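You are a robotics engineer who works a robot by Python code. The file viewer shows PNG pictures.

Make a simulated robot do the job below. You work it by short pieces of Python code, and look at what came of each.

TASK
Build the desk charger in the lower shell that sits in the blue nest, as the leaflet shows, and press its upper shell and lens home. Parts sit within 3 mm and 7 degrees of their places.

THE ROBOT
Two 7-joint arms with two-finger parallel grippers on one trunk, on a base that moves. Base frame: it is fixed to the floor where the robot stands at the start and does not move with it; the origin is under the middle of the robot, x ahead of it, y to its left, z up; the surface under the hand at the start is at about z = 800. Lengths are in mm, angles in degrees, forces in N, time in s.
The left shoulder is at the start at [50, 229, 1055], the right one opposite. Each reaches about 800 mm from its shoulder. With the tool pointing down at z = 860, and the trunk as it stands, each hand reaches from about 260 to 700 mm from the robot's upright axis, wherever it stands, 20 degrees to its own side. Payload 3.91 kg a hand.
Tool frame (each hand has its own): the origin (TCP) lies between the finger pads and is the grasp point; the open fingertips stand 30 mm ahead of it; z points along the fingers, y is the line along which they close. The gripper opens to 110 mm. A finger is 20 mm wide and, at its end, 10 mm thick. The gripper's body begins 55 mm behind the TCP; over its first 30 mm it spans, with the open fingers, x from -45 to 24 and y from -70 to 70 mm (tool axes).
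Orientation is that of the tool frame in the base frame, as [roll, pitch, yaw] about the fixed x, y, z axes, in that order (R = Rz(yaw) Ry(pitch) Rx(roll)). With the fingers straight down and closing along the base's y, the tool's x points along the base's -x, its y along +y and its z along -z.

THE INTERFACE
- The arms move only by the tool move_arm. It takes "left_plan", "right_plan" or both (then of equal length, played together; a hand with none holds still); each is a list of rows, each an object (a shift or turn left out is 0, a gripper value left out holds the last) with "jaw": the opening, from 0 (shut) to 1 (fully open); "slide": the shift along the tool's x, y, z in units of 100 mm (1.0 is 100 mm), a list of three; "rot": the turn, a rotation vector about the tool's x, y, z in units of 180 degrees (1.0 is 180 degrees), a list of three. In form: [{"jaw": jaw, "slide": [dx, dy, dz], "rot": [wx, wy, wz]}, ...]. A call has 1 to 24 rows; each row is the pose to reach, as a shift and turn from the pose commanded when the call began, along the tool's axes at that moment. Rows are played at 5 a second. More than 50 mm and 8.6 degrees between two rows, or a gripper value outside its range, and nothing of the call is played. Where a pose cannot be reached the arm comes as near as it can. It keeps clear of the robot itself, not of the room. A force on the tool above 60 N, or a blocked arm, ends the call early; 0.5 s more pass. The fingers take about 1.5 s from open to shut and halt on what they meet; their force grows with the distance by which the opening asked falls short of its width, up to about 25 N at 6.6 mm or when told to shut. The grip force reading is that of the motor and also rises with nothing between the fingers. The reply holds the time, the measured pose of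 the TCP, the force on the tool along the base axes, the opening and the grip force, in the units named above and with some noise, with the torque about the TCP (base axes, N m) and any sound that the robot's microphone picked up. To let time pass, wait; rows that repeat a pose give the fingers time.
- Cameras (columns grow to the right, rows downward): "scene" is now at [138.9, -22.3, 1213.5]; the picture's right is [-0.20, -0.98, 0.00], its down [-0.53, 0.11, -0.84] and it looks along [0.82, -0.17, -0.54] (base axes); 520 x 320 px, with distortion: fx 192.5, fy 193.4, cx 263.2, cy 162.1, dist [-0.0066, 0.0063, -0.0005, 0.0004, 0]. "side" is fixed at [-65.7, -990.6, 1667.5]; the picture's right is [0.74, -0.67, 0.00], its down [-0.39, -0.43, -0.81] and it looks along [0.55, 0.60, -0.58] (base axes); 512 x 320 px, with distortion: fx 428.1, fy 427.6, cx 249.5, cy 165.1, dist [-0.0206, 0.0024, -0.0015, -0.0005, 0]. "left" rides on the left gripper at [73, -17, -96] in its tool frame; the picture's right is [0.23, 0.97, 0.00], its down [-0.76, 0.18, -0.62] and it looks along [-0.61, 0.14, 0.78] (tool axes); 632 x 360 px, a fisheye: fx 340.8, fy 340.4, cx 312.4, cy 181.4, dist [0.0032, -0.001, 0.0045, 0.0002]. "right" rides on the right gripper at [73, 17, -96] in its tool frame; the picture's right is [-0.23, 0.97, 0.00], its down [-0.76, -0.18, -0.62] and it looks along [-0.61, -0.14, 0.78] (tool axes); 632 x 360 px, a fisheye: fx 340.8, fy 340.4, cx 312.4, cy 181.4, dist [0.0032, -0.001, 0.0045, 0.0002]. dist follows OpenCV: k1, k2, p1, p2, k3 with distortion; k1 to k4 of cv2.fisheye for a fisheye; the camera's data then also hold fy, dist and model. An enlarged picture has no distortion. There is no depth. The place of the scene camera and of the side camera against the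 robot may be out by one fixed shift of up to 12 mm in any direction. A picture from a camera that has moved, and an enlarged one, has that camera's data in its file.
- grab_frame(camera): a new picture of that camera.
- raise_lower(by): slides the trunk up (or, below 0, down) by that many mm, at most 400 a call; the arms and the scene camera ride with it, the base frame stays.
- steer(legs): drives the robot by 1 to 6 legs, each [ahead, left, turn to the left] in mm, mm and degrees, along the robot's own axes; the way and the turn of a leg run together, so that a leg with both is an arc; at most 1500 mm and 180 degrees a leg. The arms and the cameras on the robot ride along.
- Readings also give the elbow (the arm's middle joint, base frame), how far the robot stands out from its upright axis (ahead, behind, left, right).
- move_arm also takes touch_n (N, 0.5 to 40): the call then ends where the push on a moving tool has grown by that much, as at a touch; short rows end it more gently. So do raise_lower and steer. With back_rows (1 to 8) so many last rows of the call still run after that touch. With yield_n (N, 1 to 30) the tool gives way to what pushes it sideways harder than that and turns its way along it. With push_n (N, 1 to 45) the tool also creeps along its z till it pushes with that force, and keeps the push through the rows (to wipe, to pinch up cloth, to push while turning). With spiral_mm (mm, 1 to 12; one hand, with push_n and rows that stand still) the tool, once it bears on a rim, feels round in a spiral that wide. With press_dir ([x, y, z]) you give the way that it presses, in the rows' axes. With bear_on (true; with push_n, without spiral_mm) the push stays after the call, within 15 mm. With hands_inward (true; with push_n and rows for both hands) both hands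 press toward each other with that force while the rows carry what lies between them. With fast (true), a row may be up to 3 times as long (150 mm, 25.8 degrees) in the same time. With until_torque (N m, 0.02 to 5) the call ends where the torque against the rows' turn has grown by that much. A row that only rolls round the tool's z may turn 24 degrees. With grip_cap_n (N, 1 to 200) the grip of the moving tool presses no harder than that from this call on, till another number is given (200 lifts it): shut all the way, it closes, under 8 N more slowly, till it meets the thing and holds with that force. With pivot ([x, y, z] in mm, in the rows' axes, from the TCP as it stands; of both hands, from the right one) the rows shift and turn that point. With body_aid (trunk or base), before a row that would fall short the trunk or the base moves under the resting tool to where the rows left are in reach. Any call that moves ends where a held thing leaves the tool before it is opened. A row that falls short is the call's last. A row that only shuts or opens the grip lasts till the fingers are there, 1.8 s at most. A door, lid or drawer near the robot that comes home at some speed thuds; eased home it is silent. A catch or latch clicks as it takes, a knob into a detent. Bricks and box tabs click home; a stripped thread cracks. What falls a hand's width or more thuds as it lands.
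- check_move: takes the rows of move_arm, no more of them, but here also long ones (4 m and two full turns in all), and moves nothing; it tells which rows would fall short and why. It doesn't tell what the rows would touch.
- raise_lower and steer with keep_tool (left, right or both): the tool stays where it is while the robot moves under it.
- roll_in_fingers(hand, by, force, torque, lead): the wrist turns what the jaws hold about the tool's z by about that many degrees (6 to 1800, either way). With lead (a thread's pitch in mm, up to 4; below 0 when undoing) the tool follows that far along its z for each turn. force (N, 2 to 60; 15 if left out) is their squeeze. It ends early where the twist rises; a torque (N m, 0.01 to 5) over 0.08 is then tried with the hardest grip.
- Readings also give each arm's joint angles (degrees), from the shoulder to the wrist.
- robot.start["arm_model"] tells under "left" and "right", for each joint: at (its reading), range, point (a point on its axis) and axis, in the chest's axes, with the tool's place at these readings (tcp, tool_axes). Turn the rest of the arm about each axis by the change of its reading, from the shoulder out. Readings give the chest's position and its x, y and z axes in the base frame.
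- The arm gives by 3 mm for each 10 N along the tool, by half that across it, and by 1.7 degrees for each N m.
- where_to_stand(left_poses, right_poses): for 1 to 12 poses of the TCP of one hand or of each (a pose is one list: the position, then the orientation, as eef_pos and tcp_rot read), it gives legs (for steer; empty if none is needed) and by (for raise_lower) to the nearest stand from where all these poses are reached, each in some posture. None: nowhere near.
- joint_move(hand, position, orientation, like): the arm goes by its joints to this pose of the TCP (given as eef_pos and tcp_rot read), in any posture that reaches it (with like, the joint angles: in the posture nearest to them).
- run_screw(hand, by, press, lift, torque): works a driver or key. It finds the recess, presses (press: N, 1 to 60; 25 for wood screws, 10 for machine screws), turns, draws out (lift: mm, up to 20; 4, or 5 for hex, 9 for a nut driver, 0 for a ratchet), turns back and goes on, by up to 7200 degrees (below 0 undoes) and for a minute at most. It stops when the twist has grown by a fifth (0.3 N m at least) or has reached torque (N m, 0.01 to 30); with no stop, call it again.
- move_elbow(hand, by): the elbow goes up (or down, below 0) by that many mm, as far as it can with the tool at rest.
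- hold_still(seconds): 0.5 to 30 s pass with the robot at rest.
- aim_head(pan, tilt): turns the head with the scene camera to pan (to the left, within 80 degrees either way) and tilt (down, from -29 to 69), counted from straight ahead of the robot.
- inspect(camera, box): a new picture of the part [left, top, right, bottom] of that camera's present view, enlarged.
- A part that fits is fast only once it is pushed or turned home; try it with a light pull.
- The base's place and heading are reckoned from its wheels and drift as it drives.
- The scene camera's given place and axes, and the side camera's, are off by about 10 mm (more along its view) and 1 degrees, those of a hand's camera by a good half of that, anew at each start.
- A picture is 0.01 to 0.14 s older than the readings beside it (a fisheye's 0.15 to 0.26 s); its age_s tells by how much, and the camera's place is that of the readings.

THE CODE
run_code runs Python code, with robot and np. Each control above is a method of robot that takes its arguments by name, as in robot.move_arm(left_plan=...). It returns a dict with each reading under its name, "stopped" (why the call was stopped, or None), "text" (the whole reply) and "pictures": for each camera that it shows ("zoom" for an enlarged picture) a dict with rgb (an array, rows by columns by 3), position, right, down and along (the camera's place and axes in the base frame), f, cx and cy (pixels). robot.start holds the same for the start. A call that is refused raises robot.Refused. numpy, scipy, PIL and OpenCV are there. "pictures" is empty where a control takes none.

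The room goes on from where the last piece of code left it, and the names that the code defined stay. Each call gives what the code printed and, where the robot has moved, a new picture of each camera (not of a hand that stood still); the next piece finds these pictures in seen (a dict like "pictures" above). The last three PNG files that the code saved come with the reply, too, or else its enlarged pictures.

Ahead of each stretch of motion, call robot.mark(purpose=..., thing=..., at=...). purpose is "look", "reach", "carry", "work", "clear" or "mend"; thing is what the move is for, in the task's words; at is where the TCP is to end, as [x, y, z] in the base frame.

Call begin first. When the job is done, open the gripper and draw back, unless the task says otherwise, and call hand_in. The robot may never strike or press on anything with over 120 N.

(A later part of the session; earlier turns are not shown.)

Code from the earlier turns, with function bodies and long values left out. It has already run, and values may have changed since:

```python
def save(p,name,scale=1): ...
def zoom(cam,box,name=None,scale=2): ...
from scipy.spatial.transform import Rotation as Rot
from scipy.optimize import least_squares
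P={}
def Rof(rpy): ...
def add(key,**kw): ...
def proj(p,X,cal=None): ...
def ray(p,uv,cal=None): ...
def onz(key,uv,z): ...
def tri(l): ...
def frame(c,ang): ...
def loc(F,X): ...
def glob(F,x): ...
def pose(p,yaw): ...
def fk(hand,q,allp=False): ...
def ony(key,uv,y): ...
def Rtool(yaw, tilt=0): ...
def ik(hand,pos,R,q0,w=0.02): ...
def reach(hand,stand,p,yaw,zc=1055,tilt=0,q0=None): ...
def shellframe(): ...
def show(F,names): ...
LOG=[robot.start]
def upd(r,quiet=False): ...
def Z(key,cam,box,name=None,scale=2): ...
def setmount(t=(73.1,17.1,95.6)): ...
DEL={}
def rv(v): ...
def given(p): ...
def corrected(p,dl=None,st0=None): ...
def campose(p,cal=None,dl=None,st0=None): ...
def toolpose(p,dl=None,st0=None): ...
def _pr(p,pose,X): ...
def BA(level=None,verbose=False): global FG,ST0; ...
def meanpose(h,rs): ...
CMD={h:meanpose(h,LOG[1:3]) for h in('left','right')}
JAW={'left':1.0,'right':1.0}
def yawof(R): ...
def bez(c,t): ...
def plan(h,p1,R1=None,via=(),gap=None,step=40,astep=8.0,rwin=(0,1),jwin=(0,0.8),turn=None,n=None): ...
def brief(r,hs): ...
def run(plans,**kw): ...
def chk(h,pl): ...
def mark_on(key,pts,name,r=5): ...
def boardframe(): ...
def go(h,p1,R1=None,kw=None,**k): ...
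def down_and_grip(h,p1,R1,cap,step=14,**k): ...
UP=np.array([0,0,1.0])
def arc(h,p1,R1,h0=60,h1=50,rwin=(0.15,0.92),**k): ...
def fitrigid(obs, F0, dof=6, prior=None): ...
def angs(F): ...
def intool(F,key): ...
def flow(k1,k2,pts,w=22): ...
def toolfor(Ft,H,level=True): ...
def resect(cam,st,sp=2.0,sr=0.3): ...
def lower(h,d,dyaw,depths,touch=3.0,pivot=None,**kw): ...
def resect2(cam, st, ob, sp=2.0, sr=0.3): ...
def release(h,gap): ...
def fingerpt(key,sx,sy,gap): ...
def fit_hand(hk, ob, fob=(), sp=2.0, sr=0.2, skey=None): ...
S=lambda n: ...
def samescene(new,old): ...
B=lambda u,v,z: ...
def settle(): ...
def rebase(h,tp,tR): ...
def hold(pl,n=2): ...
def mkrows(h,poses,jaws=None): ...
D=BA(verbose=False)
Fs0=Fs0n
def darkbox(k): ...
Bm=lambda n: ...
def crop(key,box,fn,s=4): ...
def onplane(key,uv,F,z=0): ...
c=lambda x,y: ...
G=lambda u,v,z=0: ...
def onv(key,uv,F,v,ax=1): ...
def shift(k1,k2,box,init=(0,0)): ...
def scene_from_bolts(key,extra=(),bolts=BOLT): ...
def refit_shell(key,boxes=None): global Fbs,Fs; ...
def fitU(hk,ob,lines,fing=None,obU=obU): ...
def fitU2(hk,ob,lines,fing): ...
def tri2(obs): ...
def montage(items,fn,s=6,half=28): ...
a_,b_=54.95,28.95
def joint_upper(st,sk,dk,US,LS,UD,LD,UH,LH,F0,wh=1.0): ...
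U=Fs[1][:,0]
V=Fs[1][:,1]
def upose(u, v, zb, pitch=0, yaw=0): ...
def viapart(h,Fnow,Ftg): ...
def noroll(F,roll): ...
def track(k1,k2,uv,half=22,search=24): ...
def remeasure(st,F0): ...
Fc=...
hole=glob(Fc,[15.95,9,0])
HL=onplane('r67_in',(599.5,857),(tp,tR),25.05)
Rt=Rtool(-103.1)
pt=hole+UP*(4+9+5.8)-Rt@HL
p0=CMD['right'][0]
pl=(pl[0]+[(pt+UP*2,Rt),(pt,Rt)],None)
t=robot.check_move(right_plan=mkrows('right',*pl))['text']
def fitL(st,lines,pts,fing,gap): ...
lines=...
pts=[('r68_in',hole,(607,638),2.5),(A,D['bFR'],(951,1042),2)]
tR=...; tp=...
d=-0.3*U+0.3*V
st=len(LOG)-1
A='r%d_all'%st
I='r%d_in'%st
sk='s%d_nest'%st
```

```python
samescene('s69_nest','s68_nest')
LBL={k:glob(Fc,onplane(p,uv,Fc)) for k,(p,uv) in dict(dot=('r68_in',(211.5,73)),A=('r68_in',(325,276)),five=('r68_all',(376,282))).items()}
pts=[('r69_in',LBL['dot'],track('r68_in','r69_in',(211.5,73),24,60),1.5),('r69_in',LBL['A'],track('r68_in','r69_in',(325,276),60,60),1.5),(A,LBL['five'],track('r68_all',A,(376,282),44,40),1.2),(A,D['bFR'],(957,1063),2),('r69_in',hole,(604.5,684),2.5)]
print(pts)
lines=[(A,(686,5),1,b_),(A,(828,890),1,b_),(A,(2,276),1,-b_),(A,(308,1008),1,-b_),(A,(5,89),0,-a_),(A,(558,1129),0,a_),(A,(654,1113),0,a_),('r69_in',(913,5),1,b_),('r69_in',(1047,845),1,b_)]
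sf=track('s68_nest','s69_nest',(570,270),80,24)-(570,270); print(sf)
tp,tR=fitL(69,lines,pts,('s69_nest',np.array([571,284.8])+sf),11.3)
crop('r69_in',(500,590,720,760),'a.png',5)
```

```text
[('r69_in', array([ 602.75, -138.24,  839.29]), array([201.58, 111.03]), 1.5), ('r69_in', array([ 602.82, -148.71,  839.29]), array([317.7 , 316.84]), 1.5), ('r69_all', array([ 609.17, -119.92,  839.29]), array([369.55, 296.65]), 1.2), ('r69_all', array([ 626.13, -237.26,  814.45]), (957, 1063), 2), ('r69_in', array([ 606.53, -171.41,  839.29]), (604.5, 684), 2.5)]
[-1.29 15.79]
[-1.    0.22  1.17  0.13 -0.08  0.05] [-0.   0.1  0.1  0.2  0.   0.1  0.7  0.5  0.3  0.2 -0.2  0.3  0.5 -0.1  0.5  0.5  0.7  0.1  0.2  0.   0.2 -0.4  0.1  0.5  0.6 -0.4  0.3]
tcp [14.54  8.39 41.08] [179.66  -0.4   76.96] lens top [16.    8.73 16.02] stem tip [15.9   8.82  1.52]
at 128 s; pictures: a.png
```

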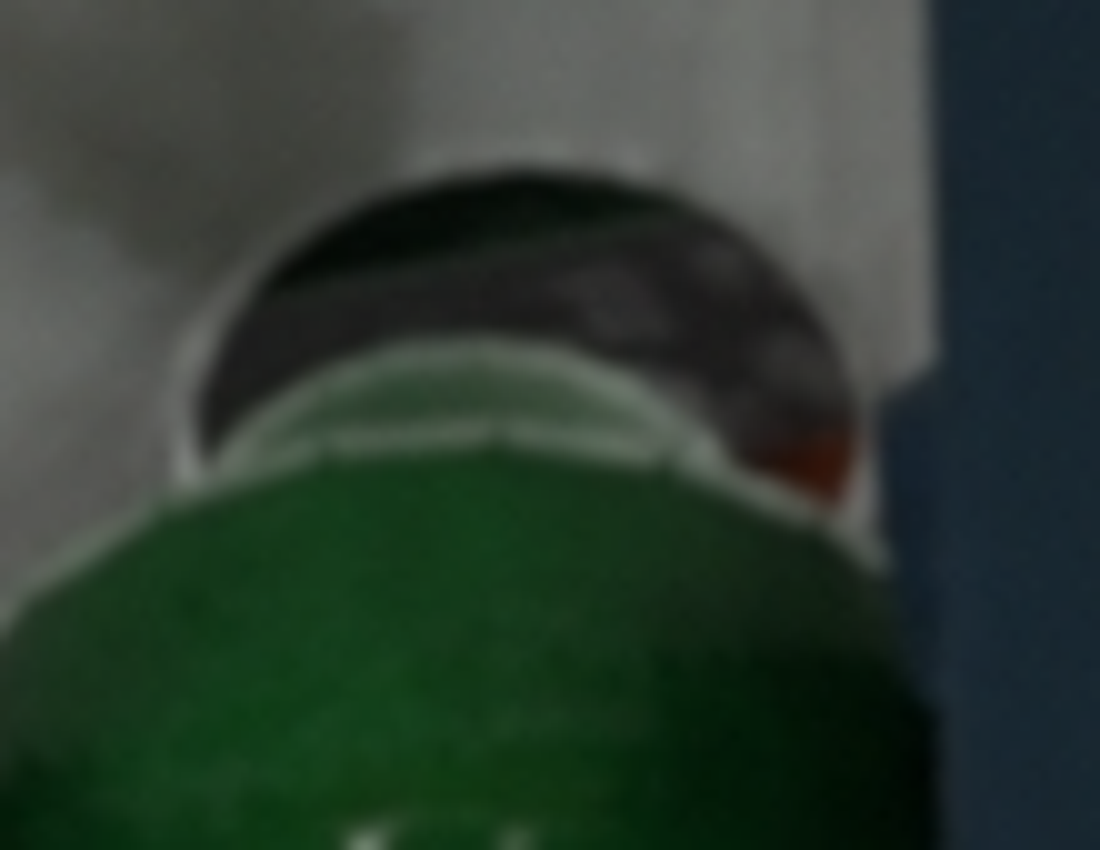

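```python
d=0.45*V-0.1*U
robot.mark(purpose='carry',thing='lens',at=(hole+UP*31-Rt@np.array([HL[0],HL[1],0])).tolist())
r=lower('right',d[:2],0,[0.6,1.8,3.2,5,7,9,10.4,10.4,10.4],touch=3.0)
st=len(LOG)-1; print(st); A='r%d_all'%st; I='r%d_in'%st; sk='s%d_nest'%st
Z(I,'right',[255,70,385,175],'a.png')
Z(sk,'scene',[215,163,280,208],'b.png')
Z(A,'right',[200,0,440,200],'c.png')
```

```text
right t 130.4 pos [606.6, -169.7, 869.7] yaw -103.10 err [-0.93 -0.15  1.96] [ 0.22 -0.36 -0.  ] F [0.6, -0.9, -0.1] T [0.02, -0.01, 0.0] gap 11.3 grip 5.6 elbow [449.4, -427.5, 1068.2] q [91.5, -4.2, -91.5, 87.8, -88.7, 88.0, -14.8] chest z 1061.0
stopped: None ["right joints allow a turn about the tool's z of: [190.0, -150.0]"]
70
at 130 s; pictures: scene, right, side, a.png, b.png, c.png
```

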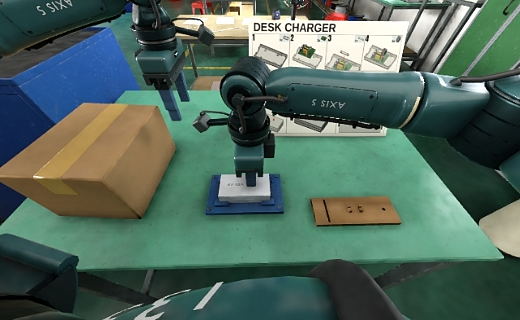

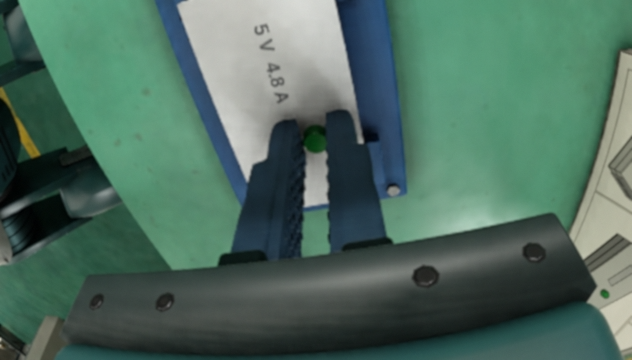

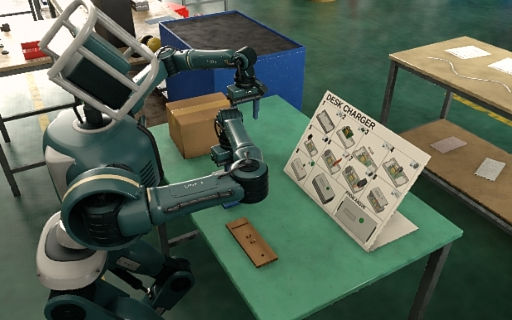

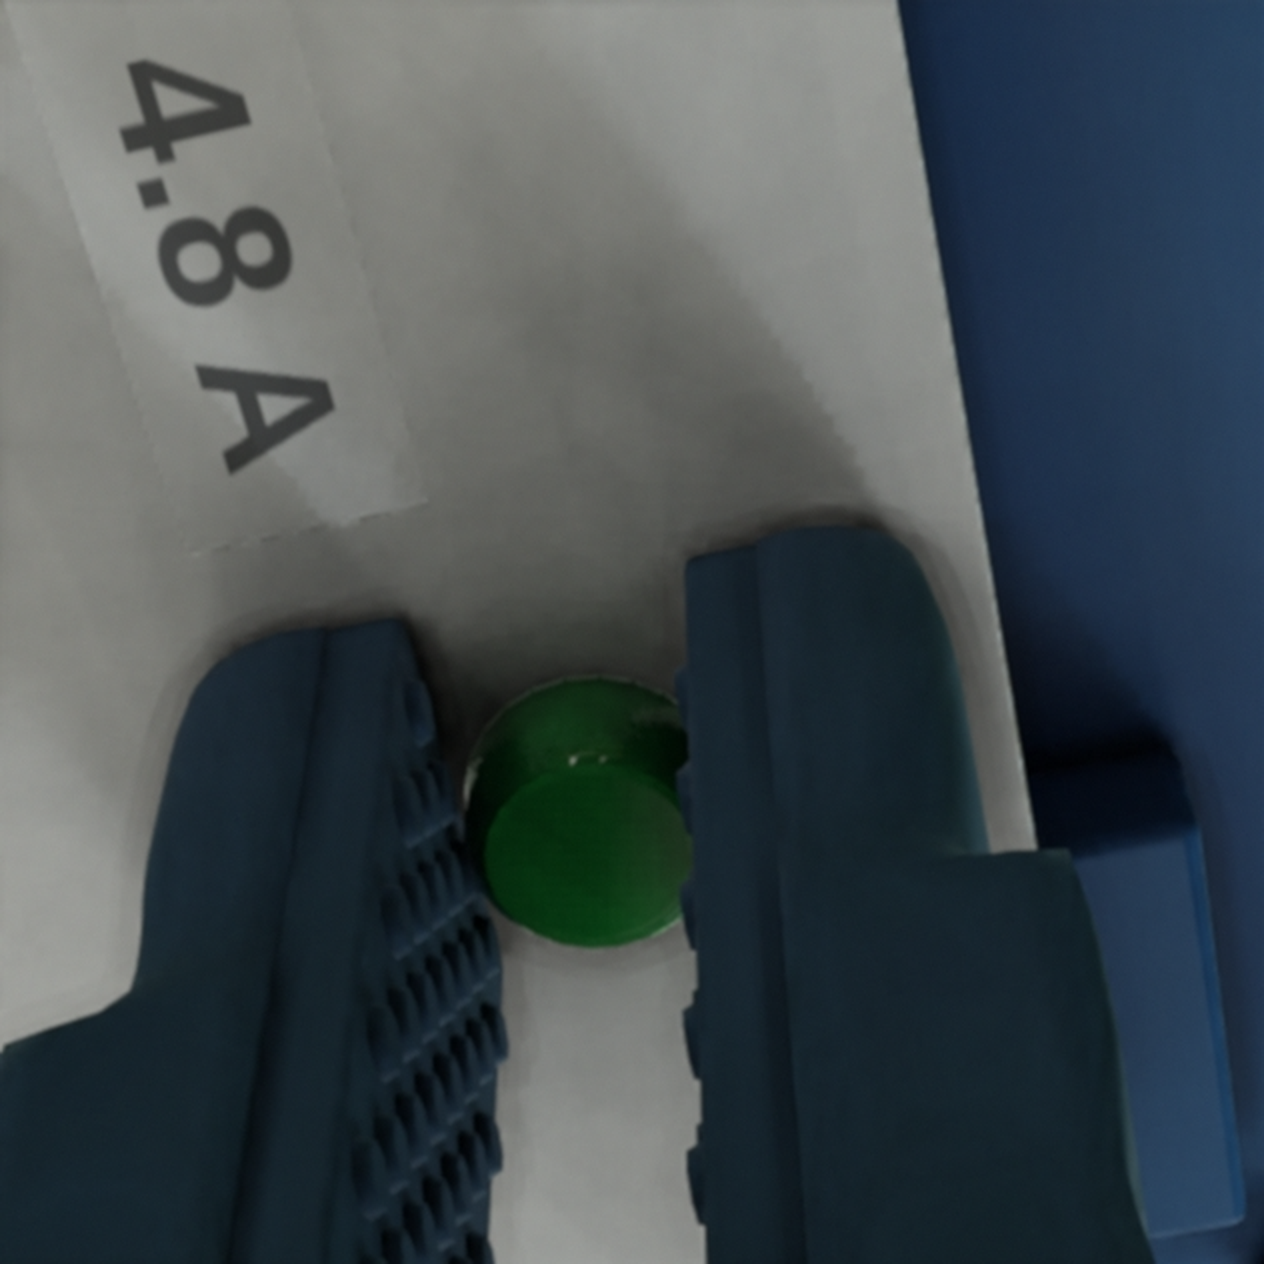

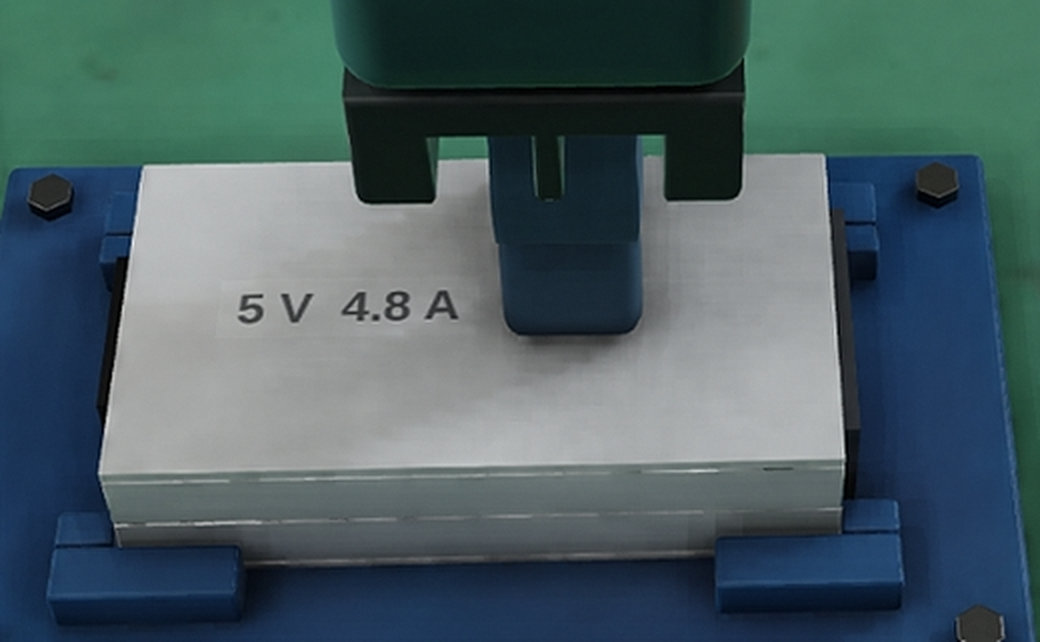

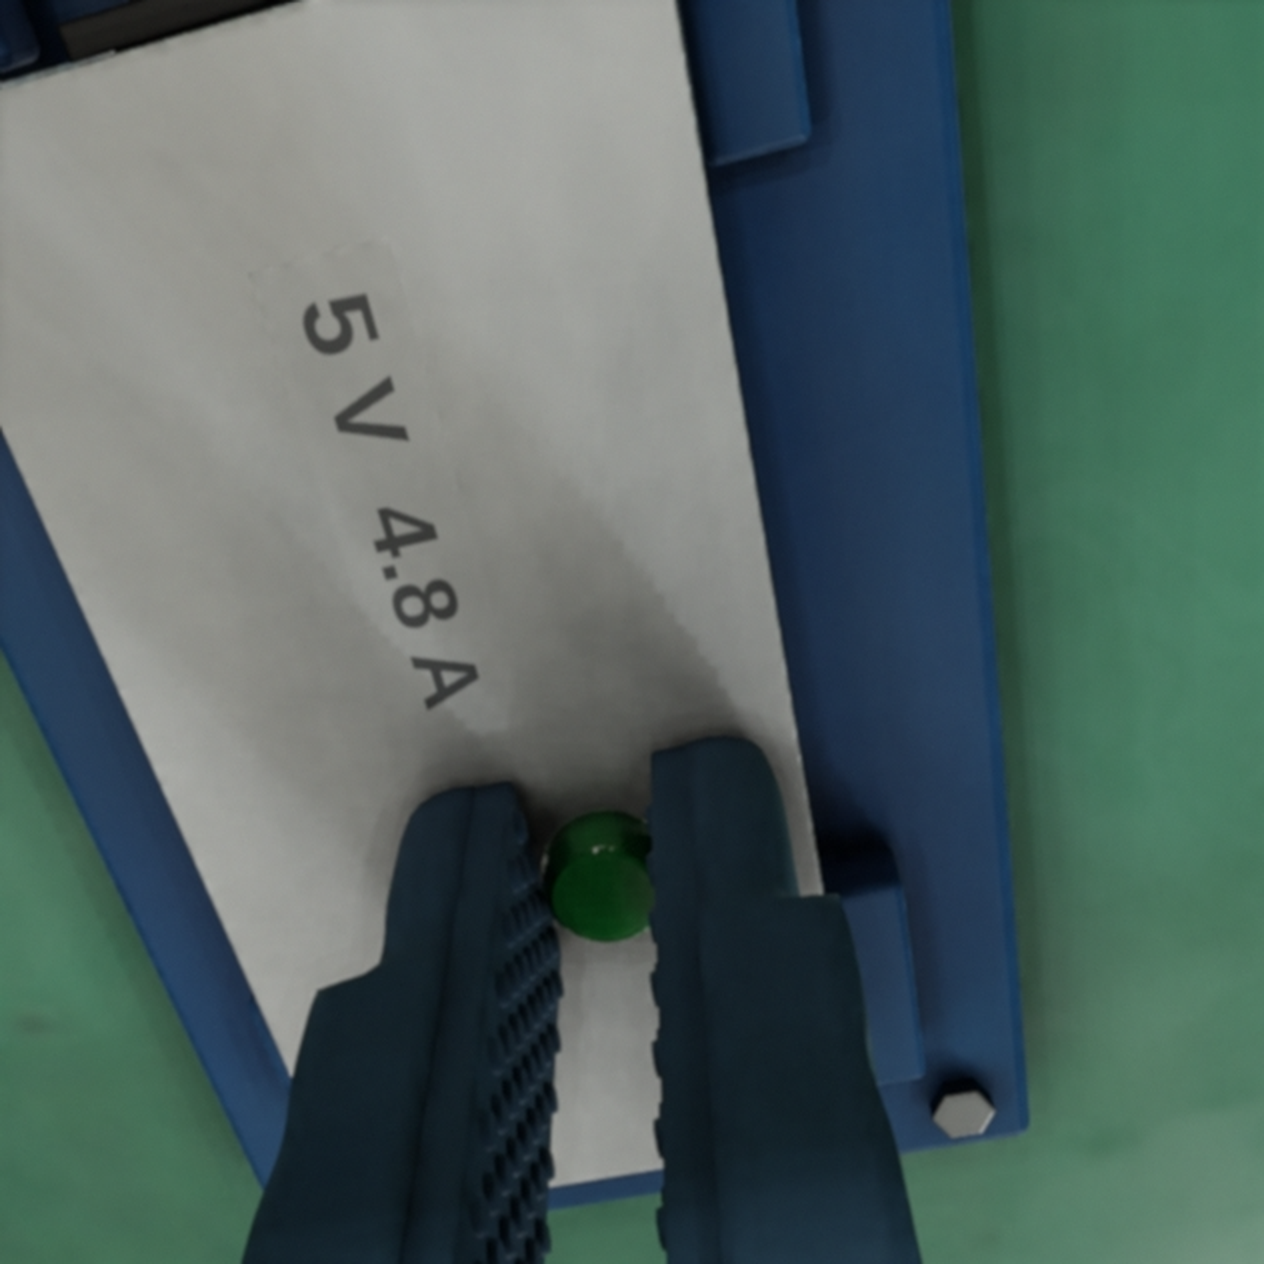

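```python
samescene('s70_nest','s68_nest')
pts=[('r70_in',LBL['dot'],track('r69_in','r70_in',(201.6,111),24,110),1.5),('r70_in',LBL['A'],track('r69_in','r70_in',(317.7,316.8),60,110),2.5),(A,LBL['five'],track('r69_all',A,(369.5,296.6),44,50),1.5),(A,D['bFR'],(963,1113),3)]
lines=[(A,(677,5),1,b_),(A,(823,890),1,b_),(A,(2,432),1,-b_),(A,(289,1076),1,-b_),(A,(5,87),0,-a_),(A,(553,1187),0,a_),(A,(659,1170),0,a_)]
sf=track('s69_nest','s70_nest',(569,286),60,44)-(569,286)+(-1.29,15.79); print(sf)
tp,tR=fitL(70,lines,pts,('s70_nest',np.array([571,284.8])+sf),11.3)
robot.mark(purpose='work',thing='lens',at=(hole+UP*30.8-Rt@np.array([HL[0],HL[1],0])).tolist())
r=lower('right',(0,0),0,[0.8,1.6,2.4,3,3,3],touch=8)
st=len(LOG)-1; print(st); A='r%d_all'%st; I='r%d_in'%st; sk='s%d_nest'%st
Z(I,'right',[255,70,385,175],'a.png')
Z(sk,'scene',[215,163,280,208],'b.png')
Z(A,'right',[200,0,440,200])
print('finger',track('s70_nest',sk,(572,320),60,16)-(572,320),'A',track('r70_in',I,(265,410),60,20)-(265,410),'lens',track('r70_in',I,(590,760),30,20)-(590,760),track('r70_in',I,(590,940),30,20)-(590,940))
```

```text
[-1.88 58.15]
[-0.03 -0.69  0.06 -0.04 -0.11 -0.04] [ 0.3  0.6  0.4  0.4  0.   0.2  1.6 -0.1 -0.3  0.1  0.  -0.3  0.6 -0.6 -0.   3.6 -3.1 -0.  -0.3  0.  -0.2 -0.6 -0.2]
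tcp [14.91  9.08 30.42] [179.59  -0.36  76.84] lens top [16.38  9.45  5.36] stem tip [16.29  9.55 -9.14]
right t 131.8 pos [606.1, -169.7, 869.5] yaw -103.10 err [-1.43 -0.15  4.76] [ 0.32 -0.38 -0.  ] F [-0.4, -0.5, 6.3] T [-0.05, 0.01, -0.01] gap 11.4 grip 5.2 elbow [447.9, -425.6, 1070.0] q [91.5, -4.2, -91.6, 87.9, -88.7, 88.0, -14.7] chest z 1061.1
stopped: None ["right joints allow a turn about the tool's z of: [190.0, -150.0]", 'heard: snap']
71
finger [0.01 2.9 ] A [ 8.28 -4.58] lens [-0.76  1.53] [1.99 5.23]
at 132 s; pictures: scene, side, a.png, b.png
```

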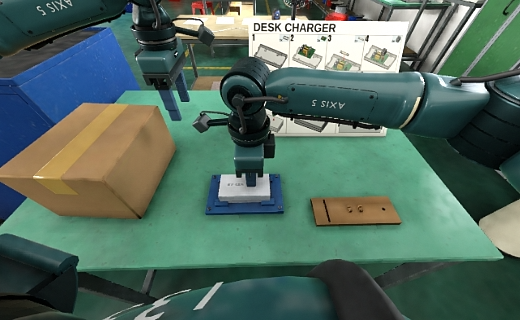

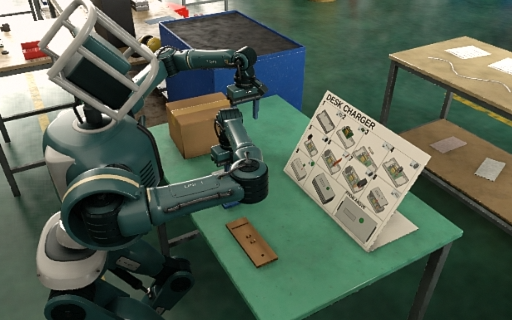

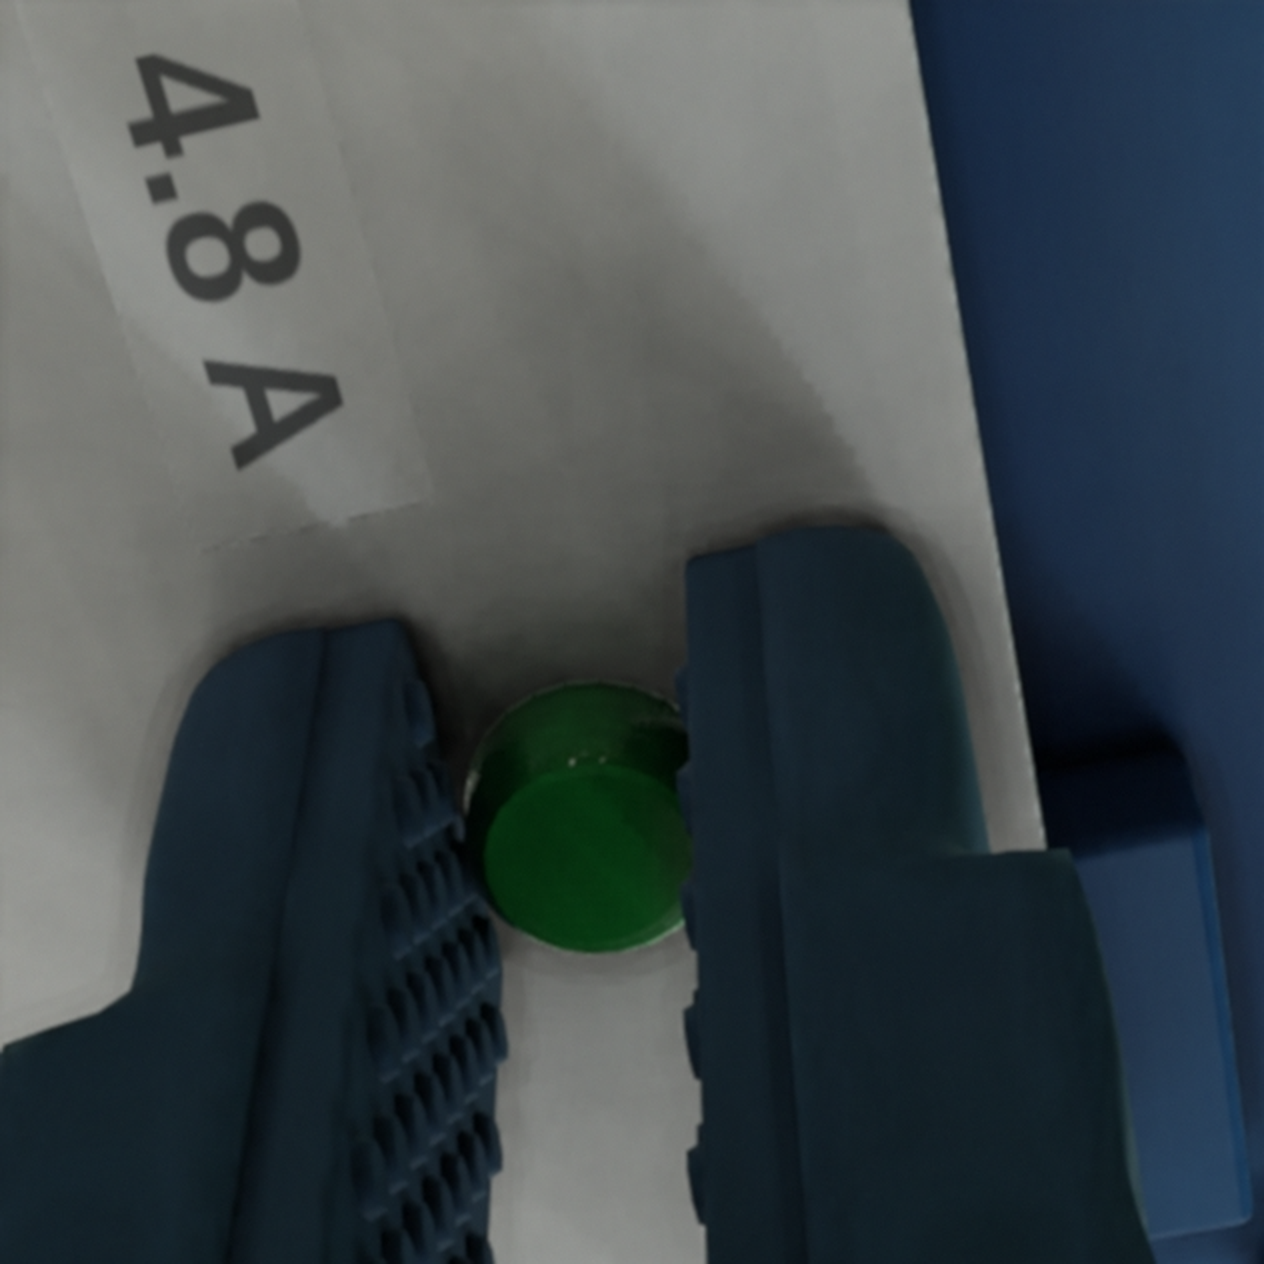

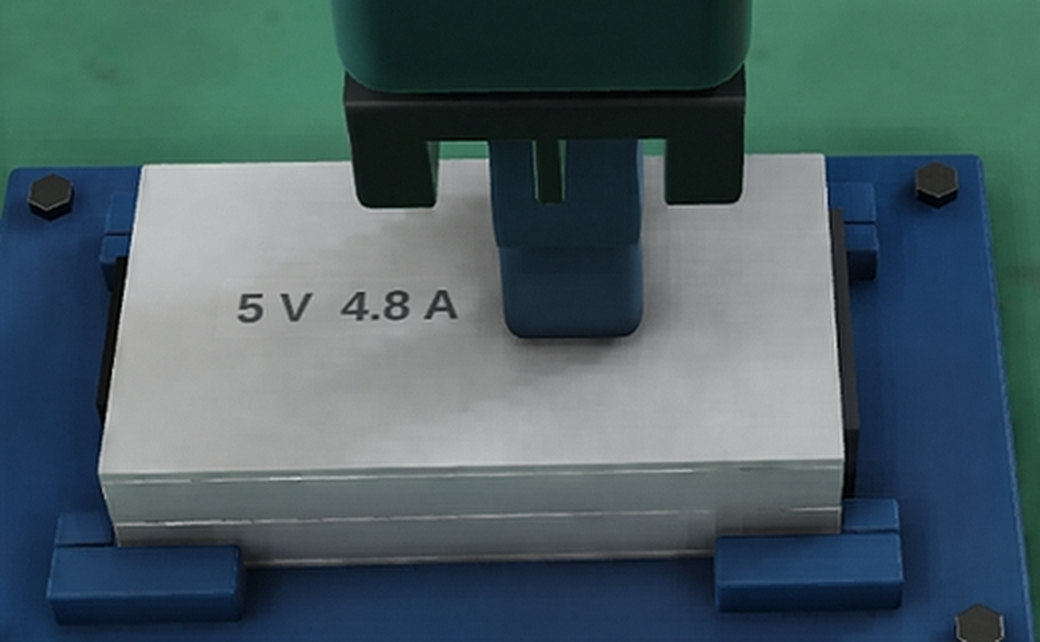

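```python
p,R=CMD['right']
robot.mark(purpose='work',thing='lens',at=(hole+UP*31.8-Rt@np.array([HL[0],HL[1],0])).tolist())
r=run({'right':([(p+UP*z,R) for z in (2.2,3.6,4.5,4.5,4.5,4.5)],None)})
st=len(LOG)-1; print(st); I='r%d_in'%st; sk='s%d_nest'%st
Z(I,'right',[255,70,385,175],'a.png')
Z(sk,'scene',[215,163,280,208],'b.png')
for n,uv in dict(finger=(572,322),topFL=(143,165),topFR=(825,155),topNL=(99,474),topNR=(843,459),label=(440,305),boltL=(51,195),boltR=(937,182)).items(): print(n,track('s71_nest',sk,uv,60 if n=='finger' else 20,16)-uv)
print('A',track('r71_in',I,(273,405),60,30)-(273,405),'lens',track('r71_in',I,(590,945),30,20)-(590,945))
```

```text
right t 133.1 pos [606.1, -169.7, 870.2] yaw -103.10 err [-1.43 -0.15  0.96] [ 0.22 -0.36 -0.  ] F [-0.4, 0.2, -1.5] T [0.0, -0.02, -0.03] gap 11.3 grip 5.4 elbow [447.6, -426.3, 1068.1] q [91.6, -4.1, -91.5, 87.9, -88.6, 88.1, -14.7] chest z 1061.0
stopped: None ["right joints allow a turn about the tool's z of: [190.0, -150.0]"]
72
finger [ 0.66 -1.63]
topFL [-0.27 -0.74]
topFR [ 0.6  -2.89]
topNL [-0.42  0.26]
topNR [ 0.67 -1.84]
label [-0.23 -0.9 ]
boltL [-0.45  0.33]
boltR [0.33 0.27]
A [ 0.58 -2.34] lens [-0.35  0.01]
at 133 s; pictures: scene, side, a.png, b.png
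```

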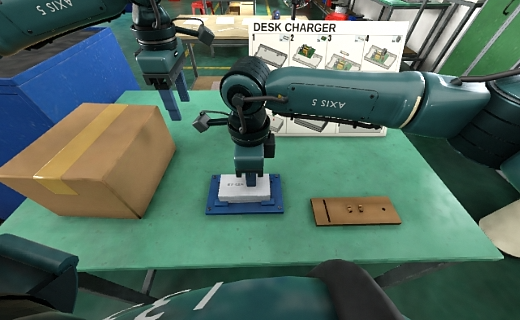

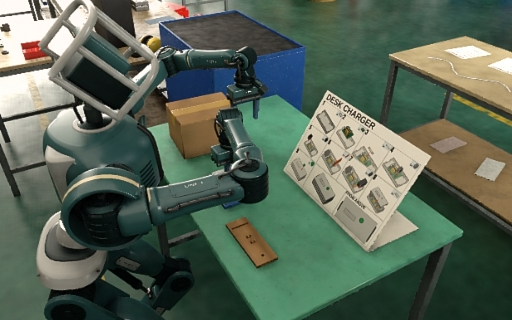

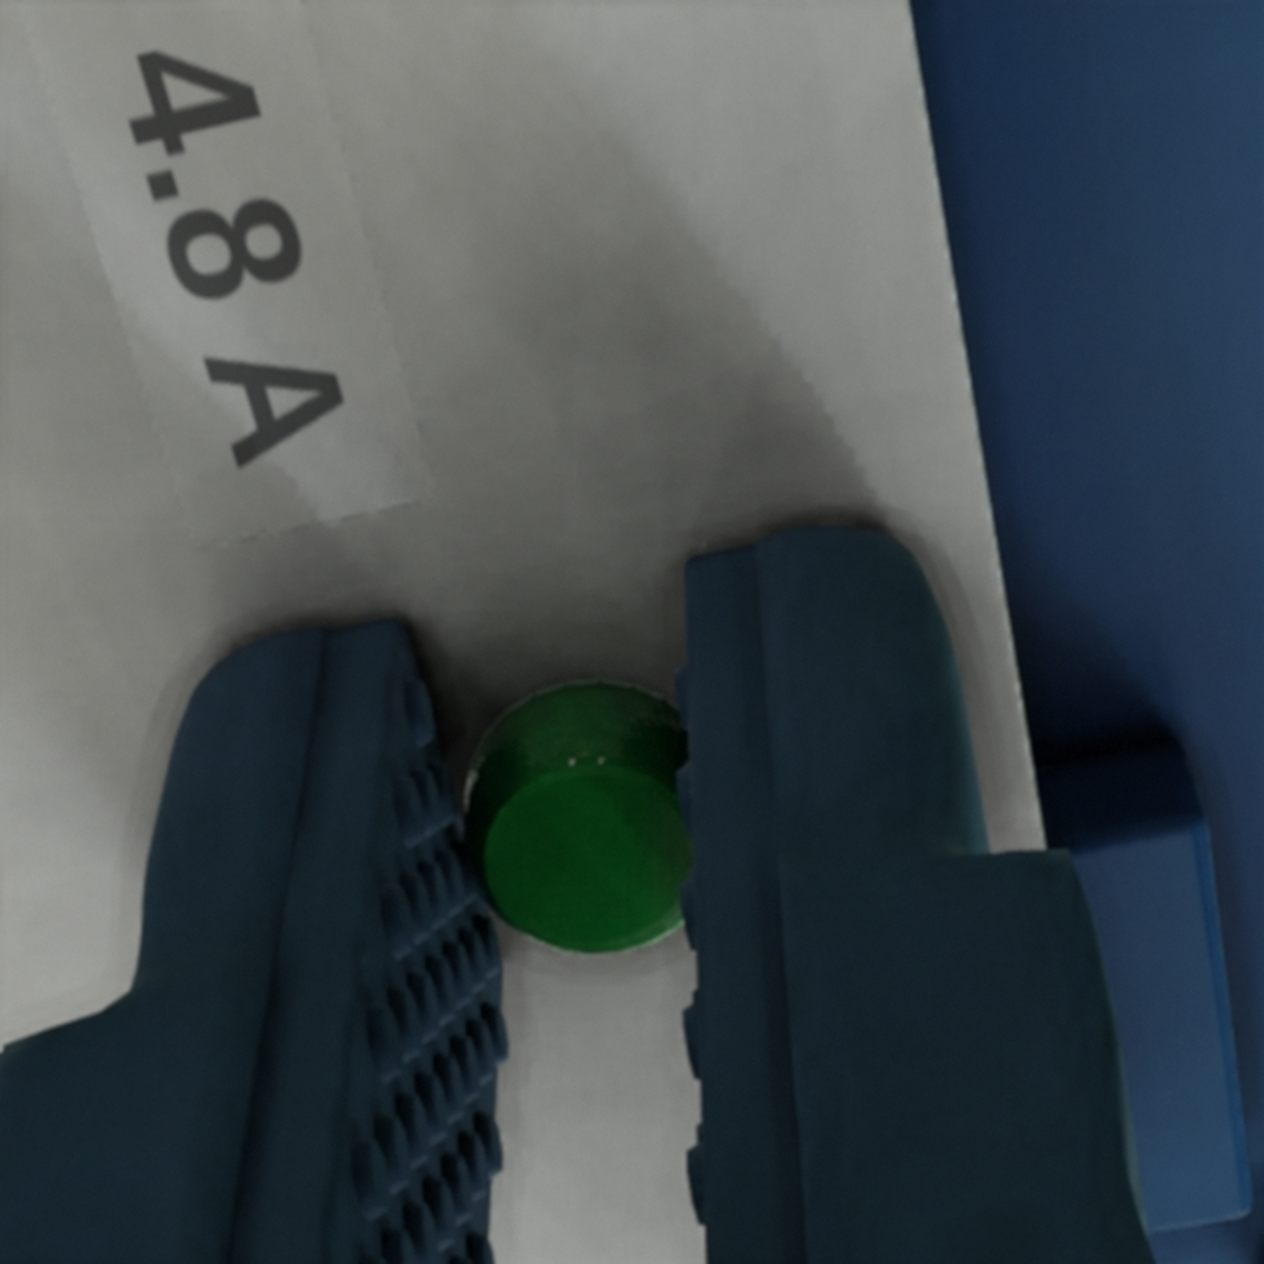

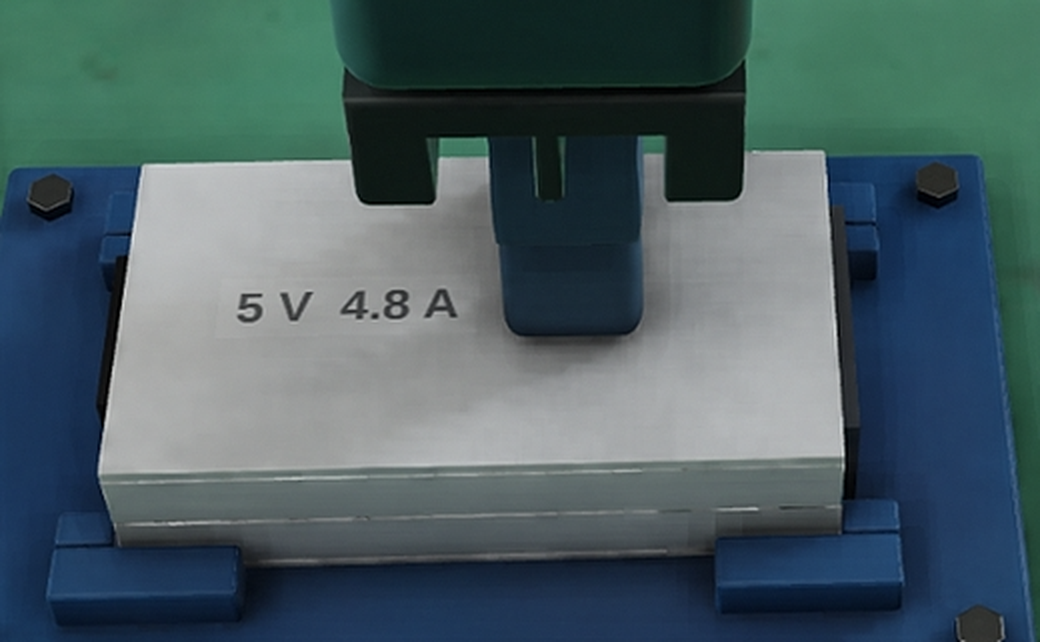

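```python
p,R=CMD['right']; park=np.array([535,-375,955.])
robot.mark(purpose='clear',thing='lens',at=park.tolist())
p1=p-UP*1.3
CMD['right']=(p1+UP*14,R); JAW['right']=22/110
pl=plan('right',park,R,via=[p1+UP*75],step=42,gap=80,jwin=(0.0,0.9))
CMD['right']=(p,R)
pl=([(p1,R),(p1,R),(p1+UP*5,R),(p1+UP*14,R)]+pl[0],[None,22/110,None,None]+pl[1])
t=robot.check_move(right_plan=mkrows('right',*pl))['text']; print(t)
if t.startswith('every row'):
    r=run({'right':pl})
    st=len(LOG)-1; print(st)
    Z('s%d_nest'%st,'scene',[215,163,280,208],'a.png')
    Z('d%d_nest'%st,'side',[195,165,260,212],'b.png')
    Z('l%d_nest'%st,'left',[440,0,590,70],'c.png')
```

```text
every row is in reach
right t 136.5 pos [534.2, -375.3, 955.2] yaw -103.00 err [-0.8 -0.3  0.2] [ 0.07 -0.12  0.1 ] F [0.8, -0.8, 0.0] T [0.02, 0.0, 0.02] gap 79.8 grip 0.0 elbow [317.9, -577.7, 1095.9] q [97.1, 33.3, -82.7, 108.5, -80.7, 98.5, -30.5] chest z 1061.0
stopped: None ["right joints allow a turn about the tool's z of: [200.0, -140.0]"]
73
at 137 s; pictures: scene, right, side, a.png, b.png, c.png
```

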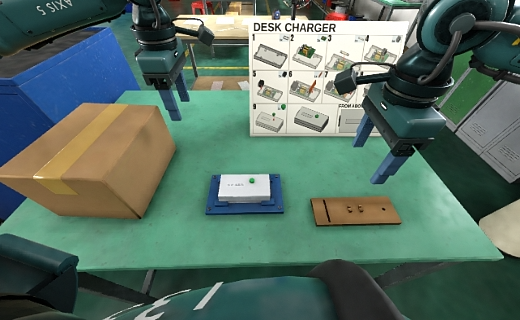

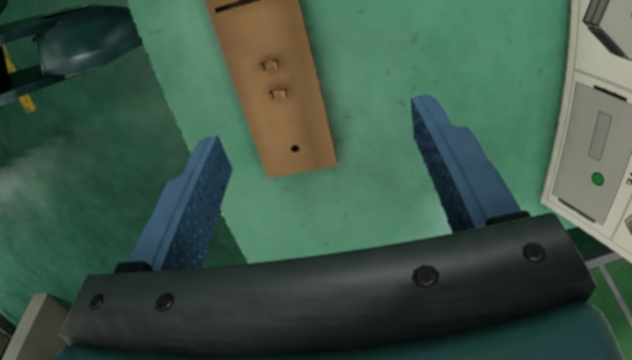

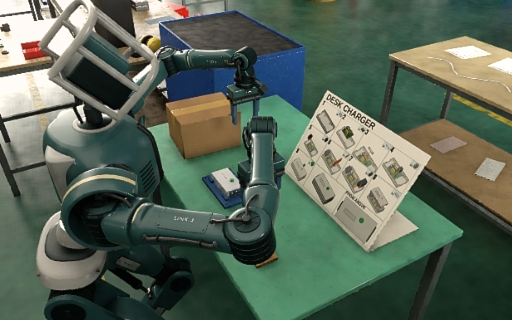

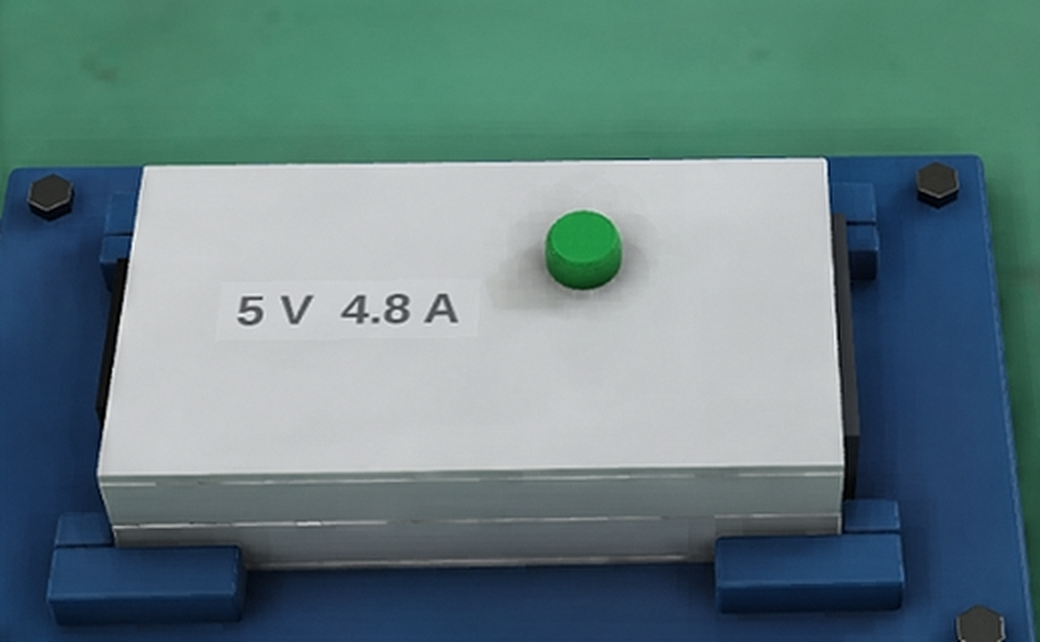

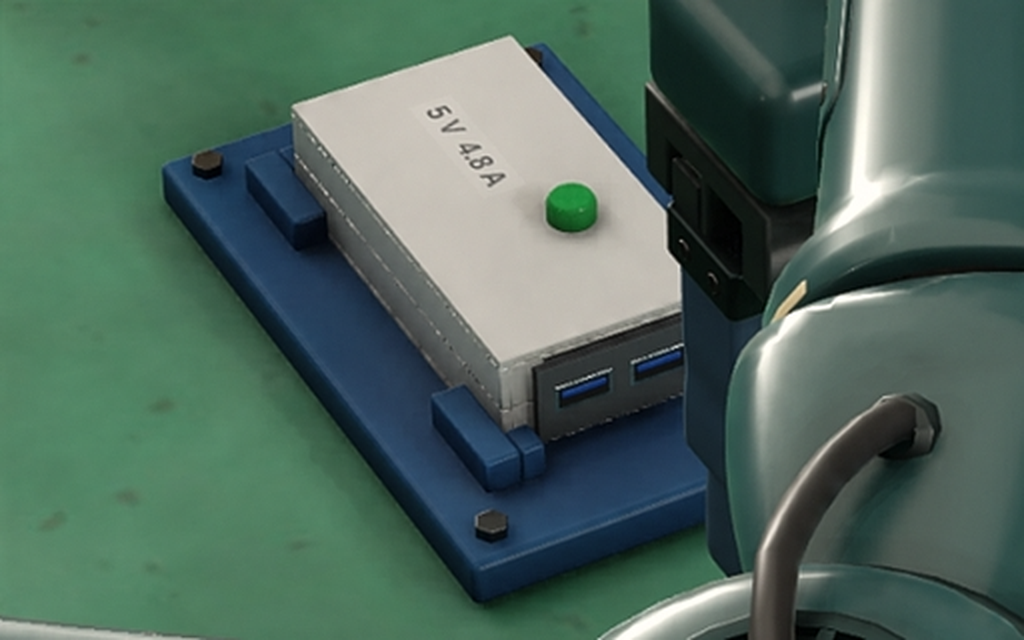

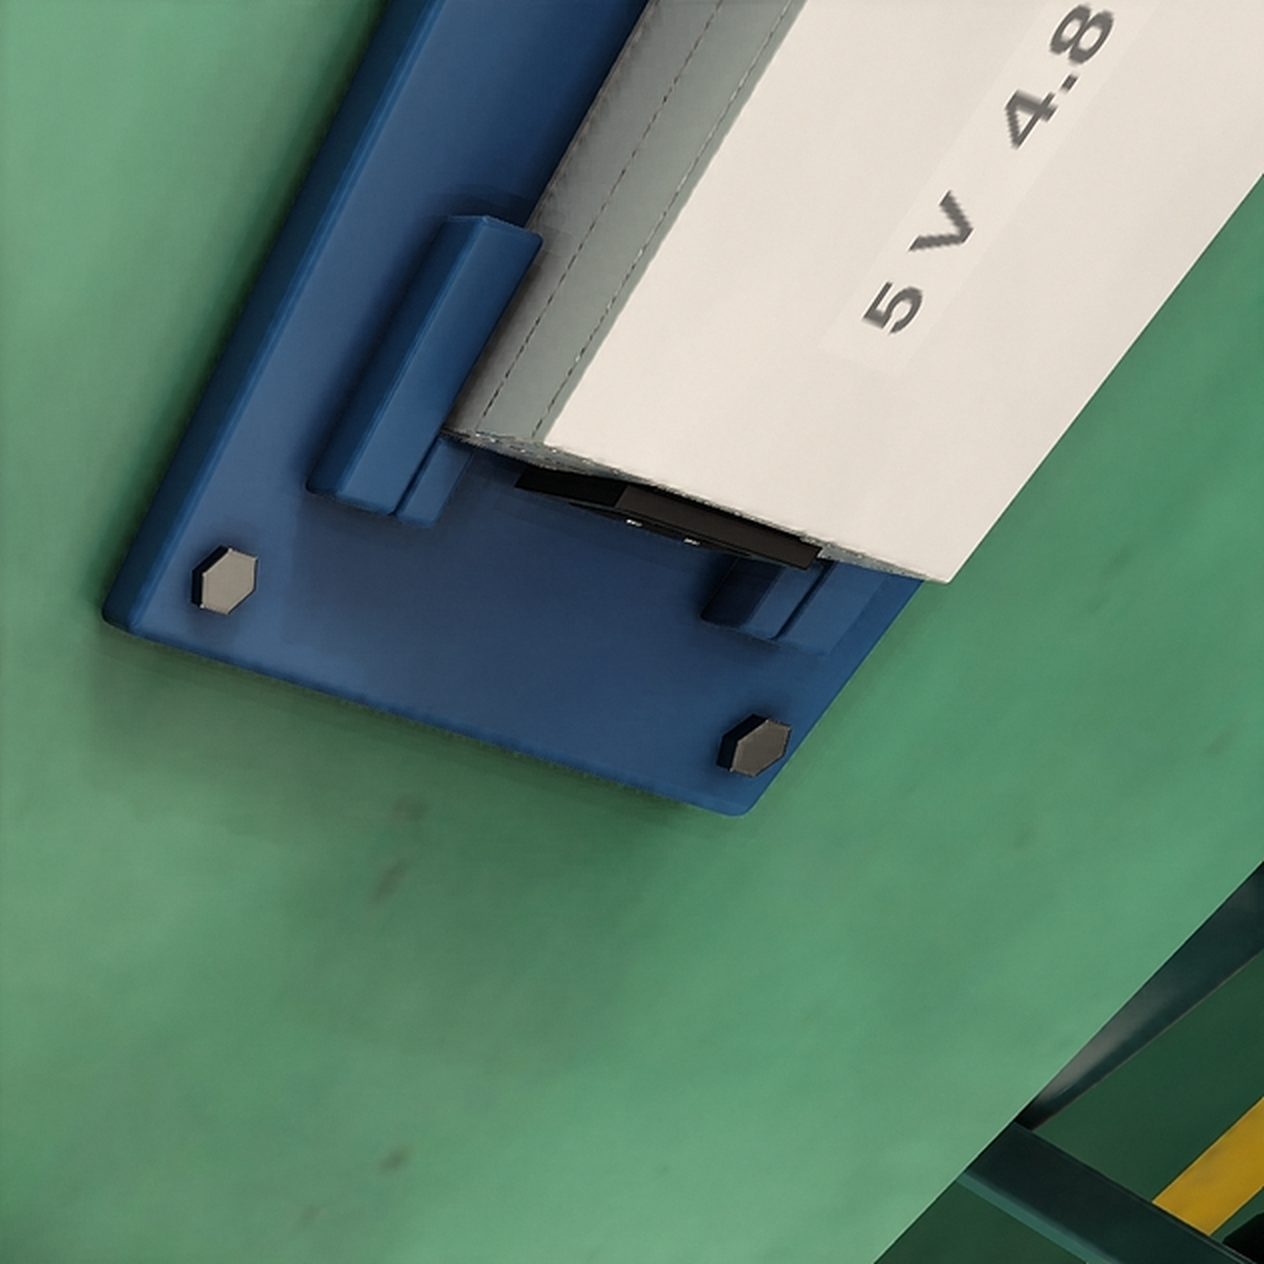

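```python
samescene('s73_nest','s68_nest')
Fe=fitrigid([('s73_nest',X,uv) for X,uv in {(-a_,b_,0):(144,166),(a_,b_,0):(826,157),(a_,-b_,0):(843,464),(-a_,-b_,0):(98,476)}.items()]+[('d73_nest',X,uv) for X,uv in {(-a_,-b_,0):(291,105),(a_,-b_,0):(499,365),(-a_,b_,0):(512,36)}.items()],Fc,6)
print('charger top in first shell frame',loc(Fs0,Fe[0]),np.degrees(Rot.from_matrix(Fs0[1].T@Fe[1]).as_rotvec()))
print('lens top',loc(Fe,tri([('s73_nest',(584,235)),('d73_nest',(571,197))])))
print(LOG[-1]['text'])
```

```text
fit res [-0.4 -0.5  0.4  0.6  1.4  0.6 -1.7 -0.3  0.6  1.5  1.2 -1.2 -0.6  0. ]
charger top in first shell frame [ 0.3  -0.37 13.89] [ 0.1   0.06 -0.1 ]
lens top [16.23  8.8   6.69]
time_s: 136.5
left_eef_pos: [775.8, -44.6, 966.7]
left_tcp_rot: [180.0, 0.2, -102.9]
left_force: [0.9, -0.8, -0.8]
left_ft_torque: [-0.04, 0.0, 0.01]
left_finger_gap: 67.3
left_grip_force: 0.0
left_joint angles: [100.7, 59.9, -86.6, 100.5, -82.3, 101.7, -31.7]
left_elbow: [664.9, 226.8, 1092.7]
right_eef_pos: [534.2, -375.3, 955.2]
right_tcp_rot: [179.9, -0.1, 77.0]
right_force: [0.8, -0.8, 0.0]
right_ft_torque: [0.02, 0.0, 0.02]
right_finger_gap: 79.8
right_grip_force: 0.0
right_joint angles: [97.1, 33.3, -82.7, 108.5, -80.7, 98.5, -30.5]
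right_elbow: [317.9, -577.7, 1095.9]
right joints allow a turn about the tool's z of: [200.0, -140.0]
trunk travel left (down, up): [-281.0, 222.0]
robot x, y, heading: [230.0, -86.6, -30.0]
stands out: [513.0, 295.0, 551.0, 442.0]
chest position: [230.8, -87.3, 1061.0]
chest axes: [[0.8681, -0.4965, 0.0], [0.4965, 0.8681, -0.0001], [0.0, 0.0001, 1.0]]
head pan, tilt: [14.9, 48.0]
at 137 s; pictures: none, as the robot has not moved
```

Request:
hand_in()

```text
Handed in.
```

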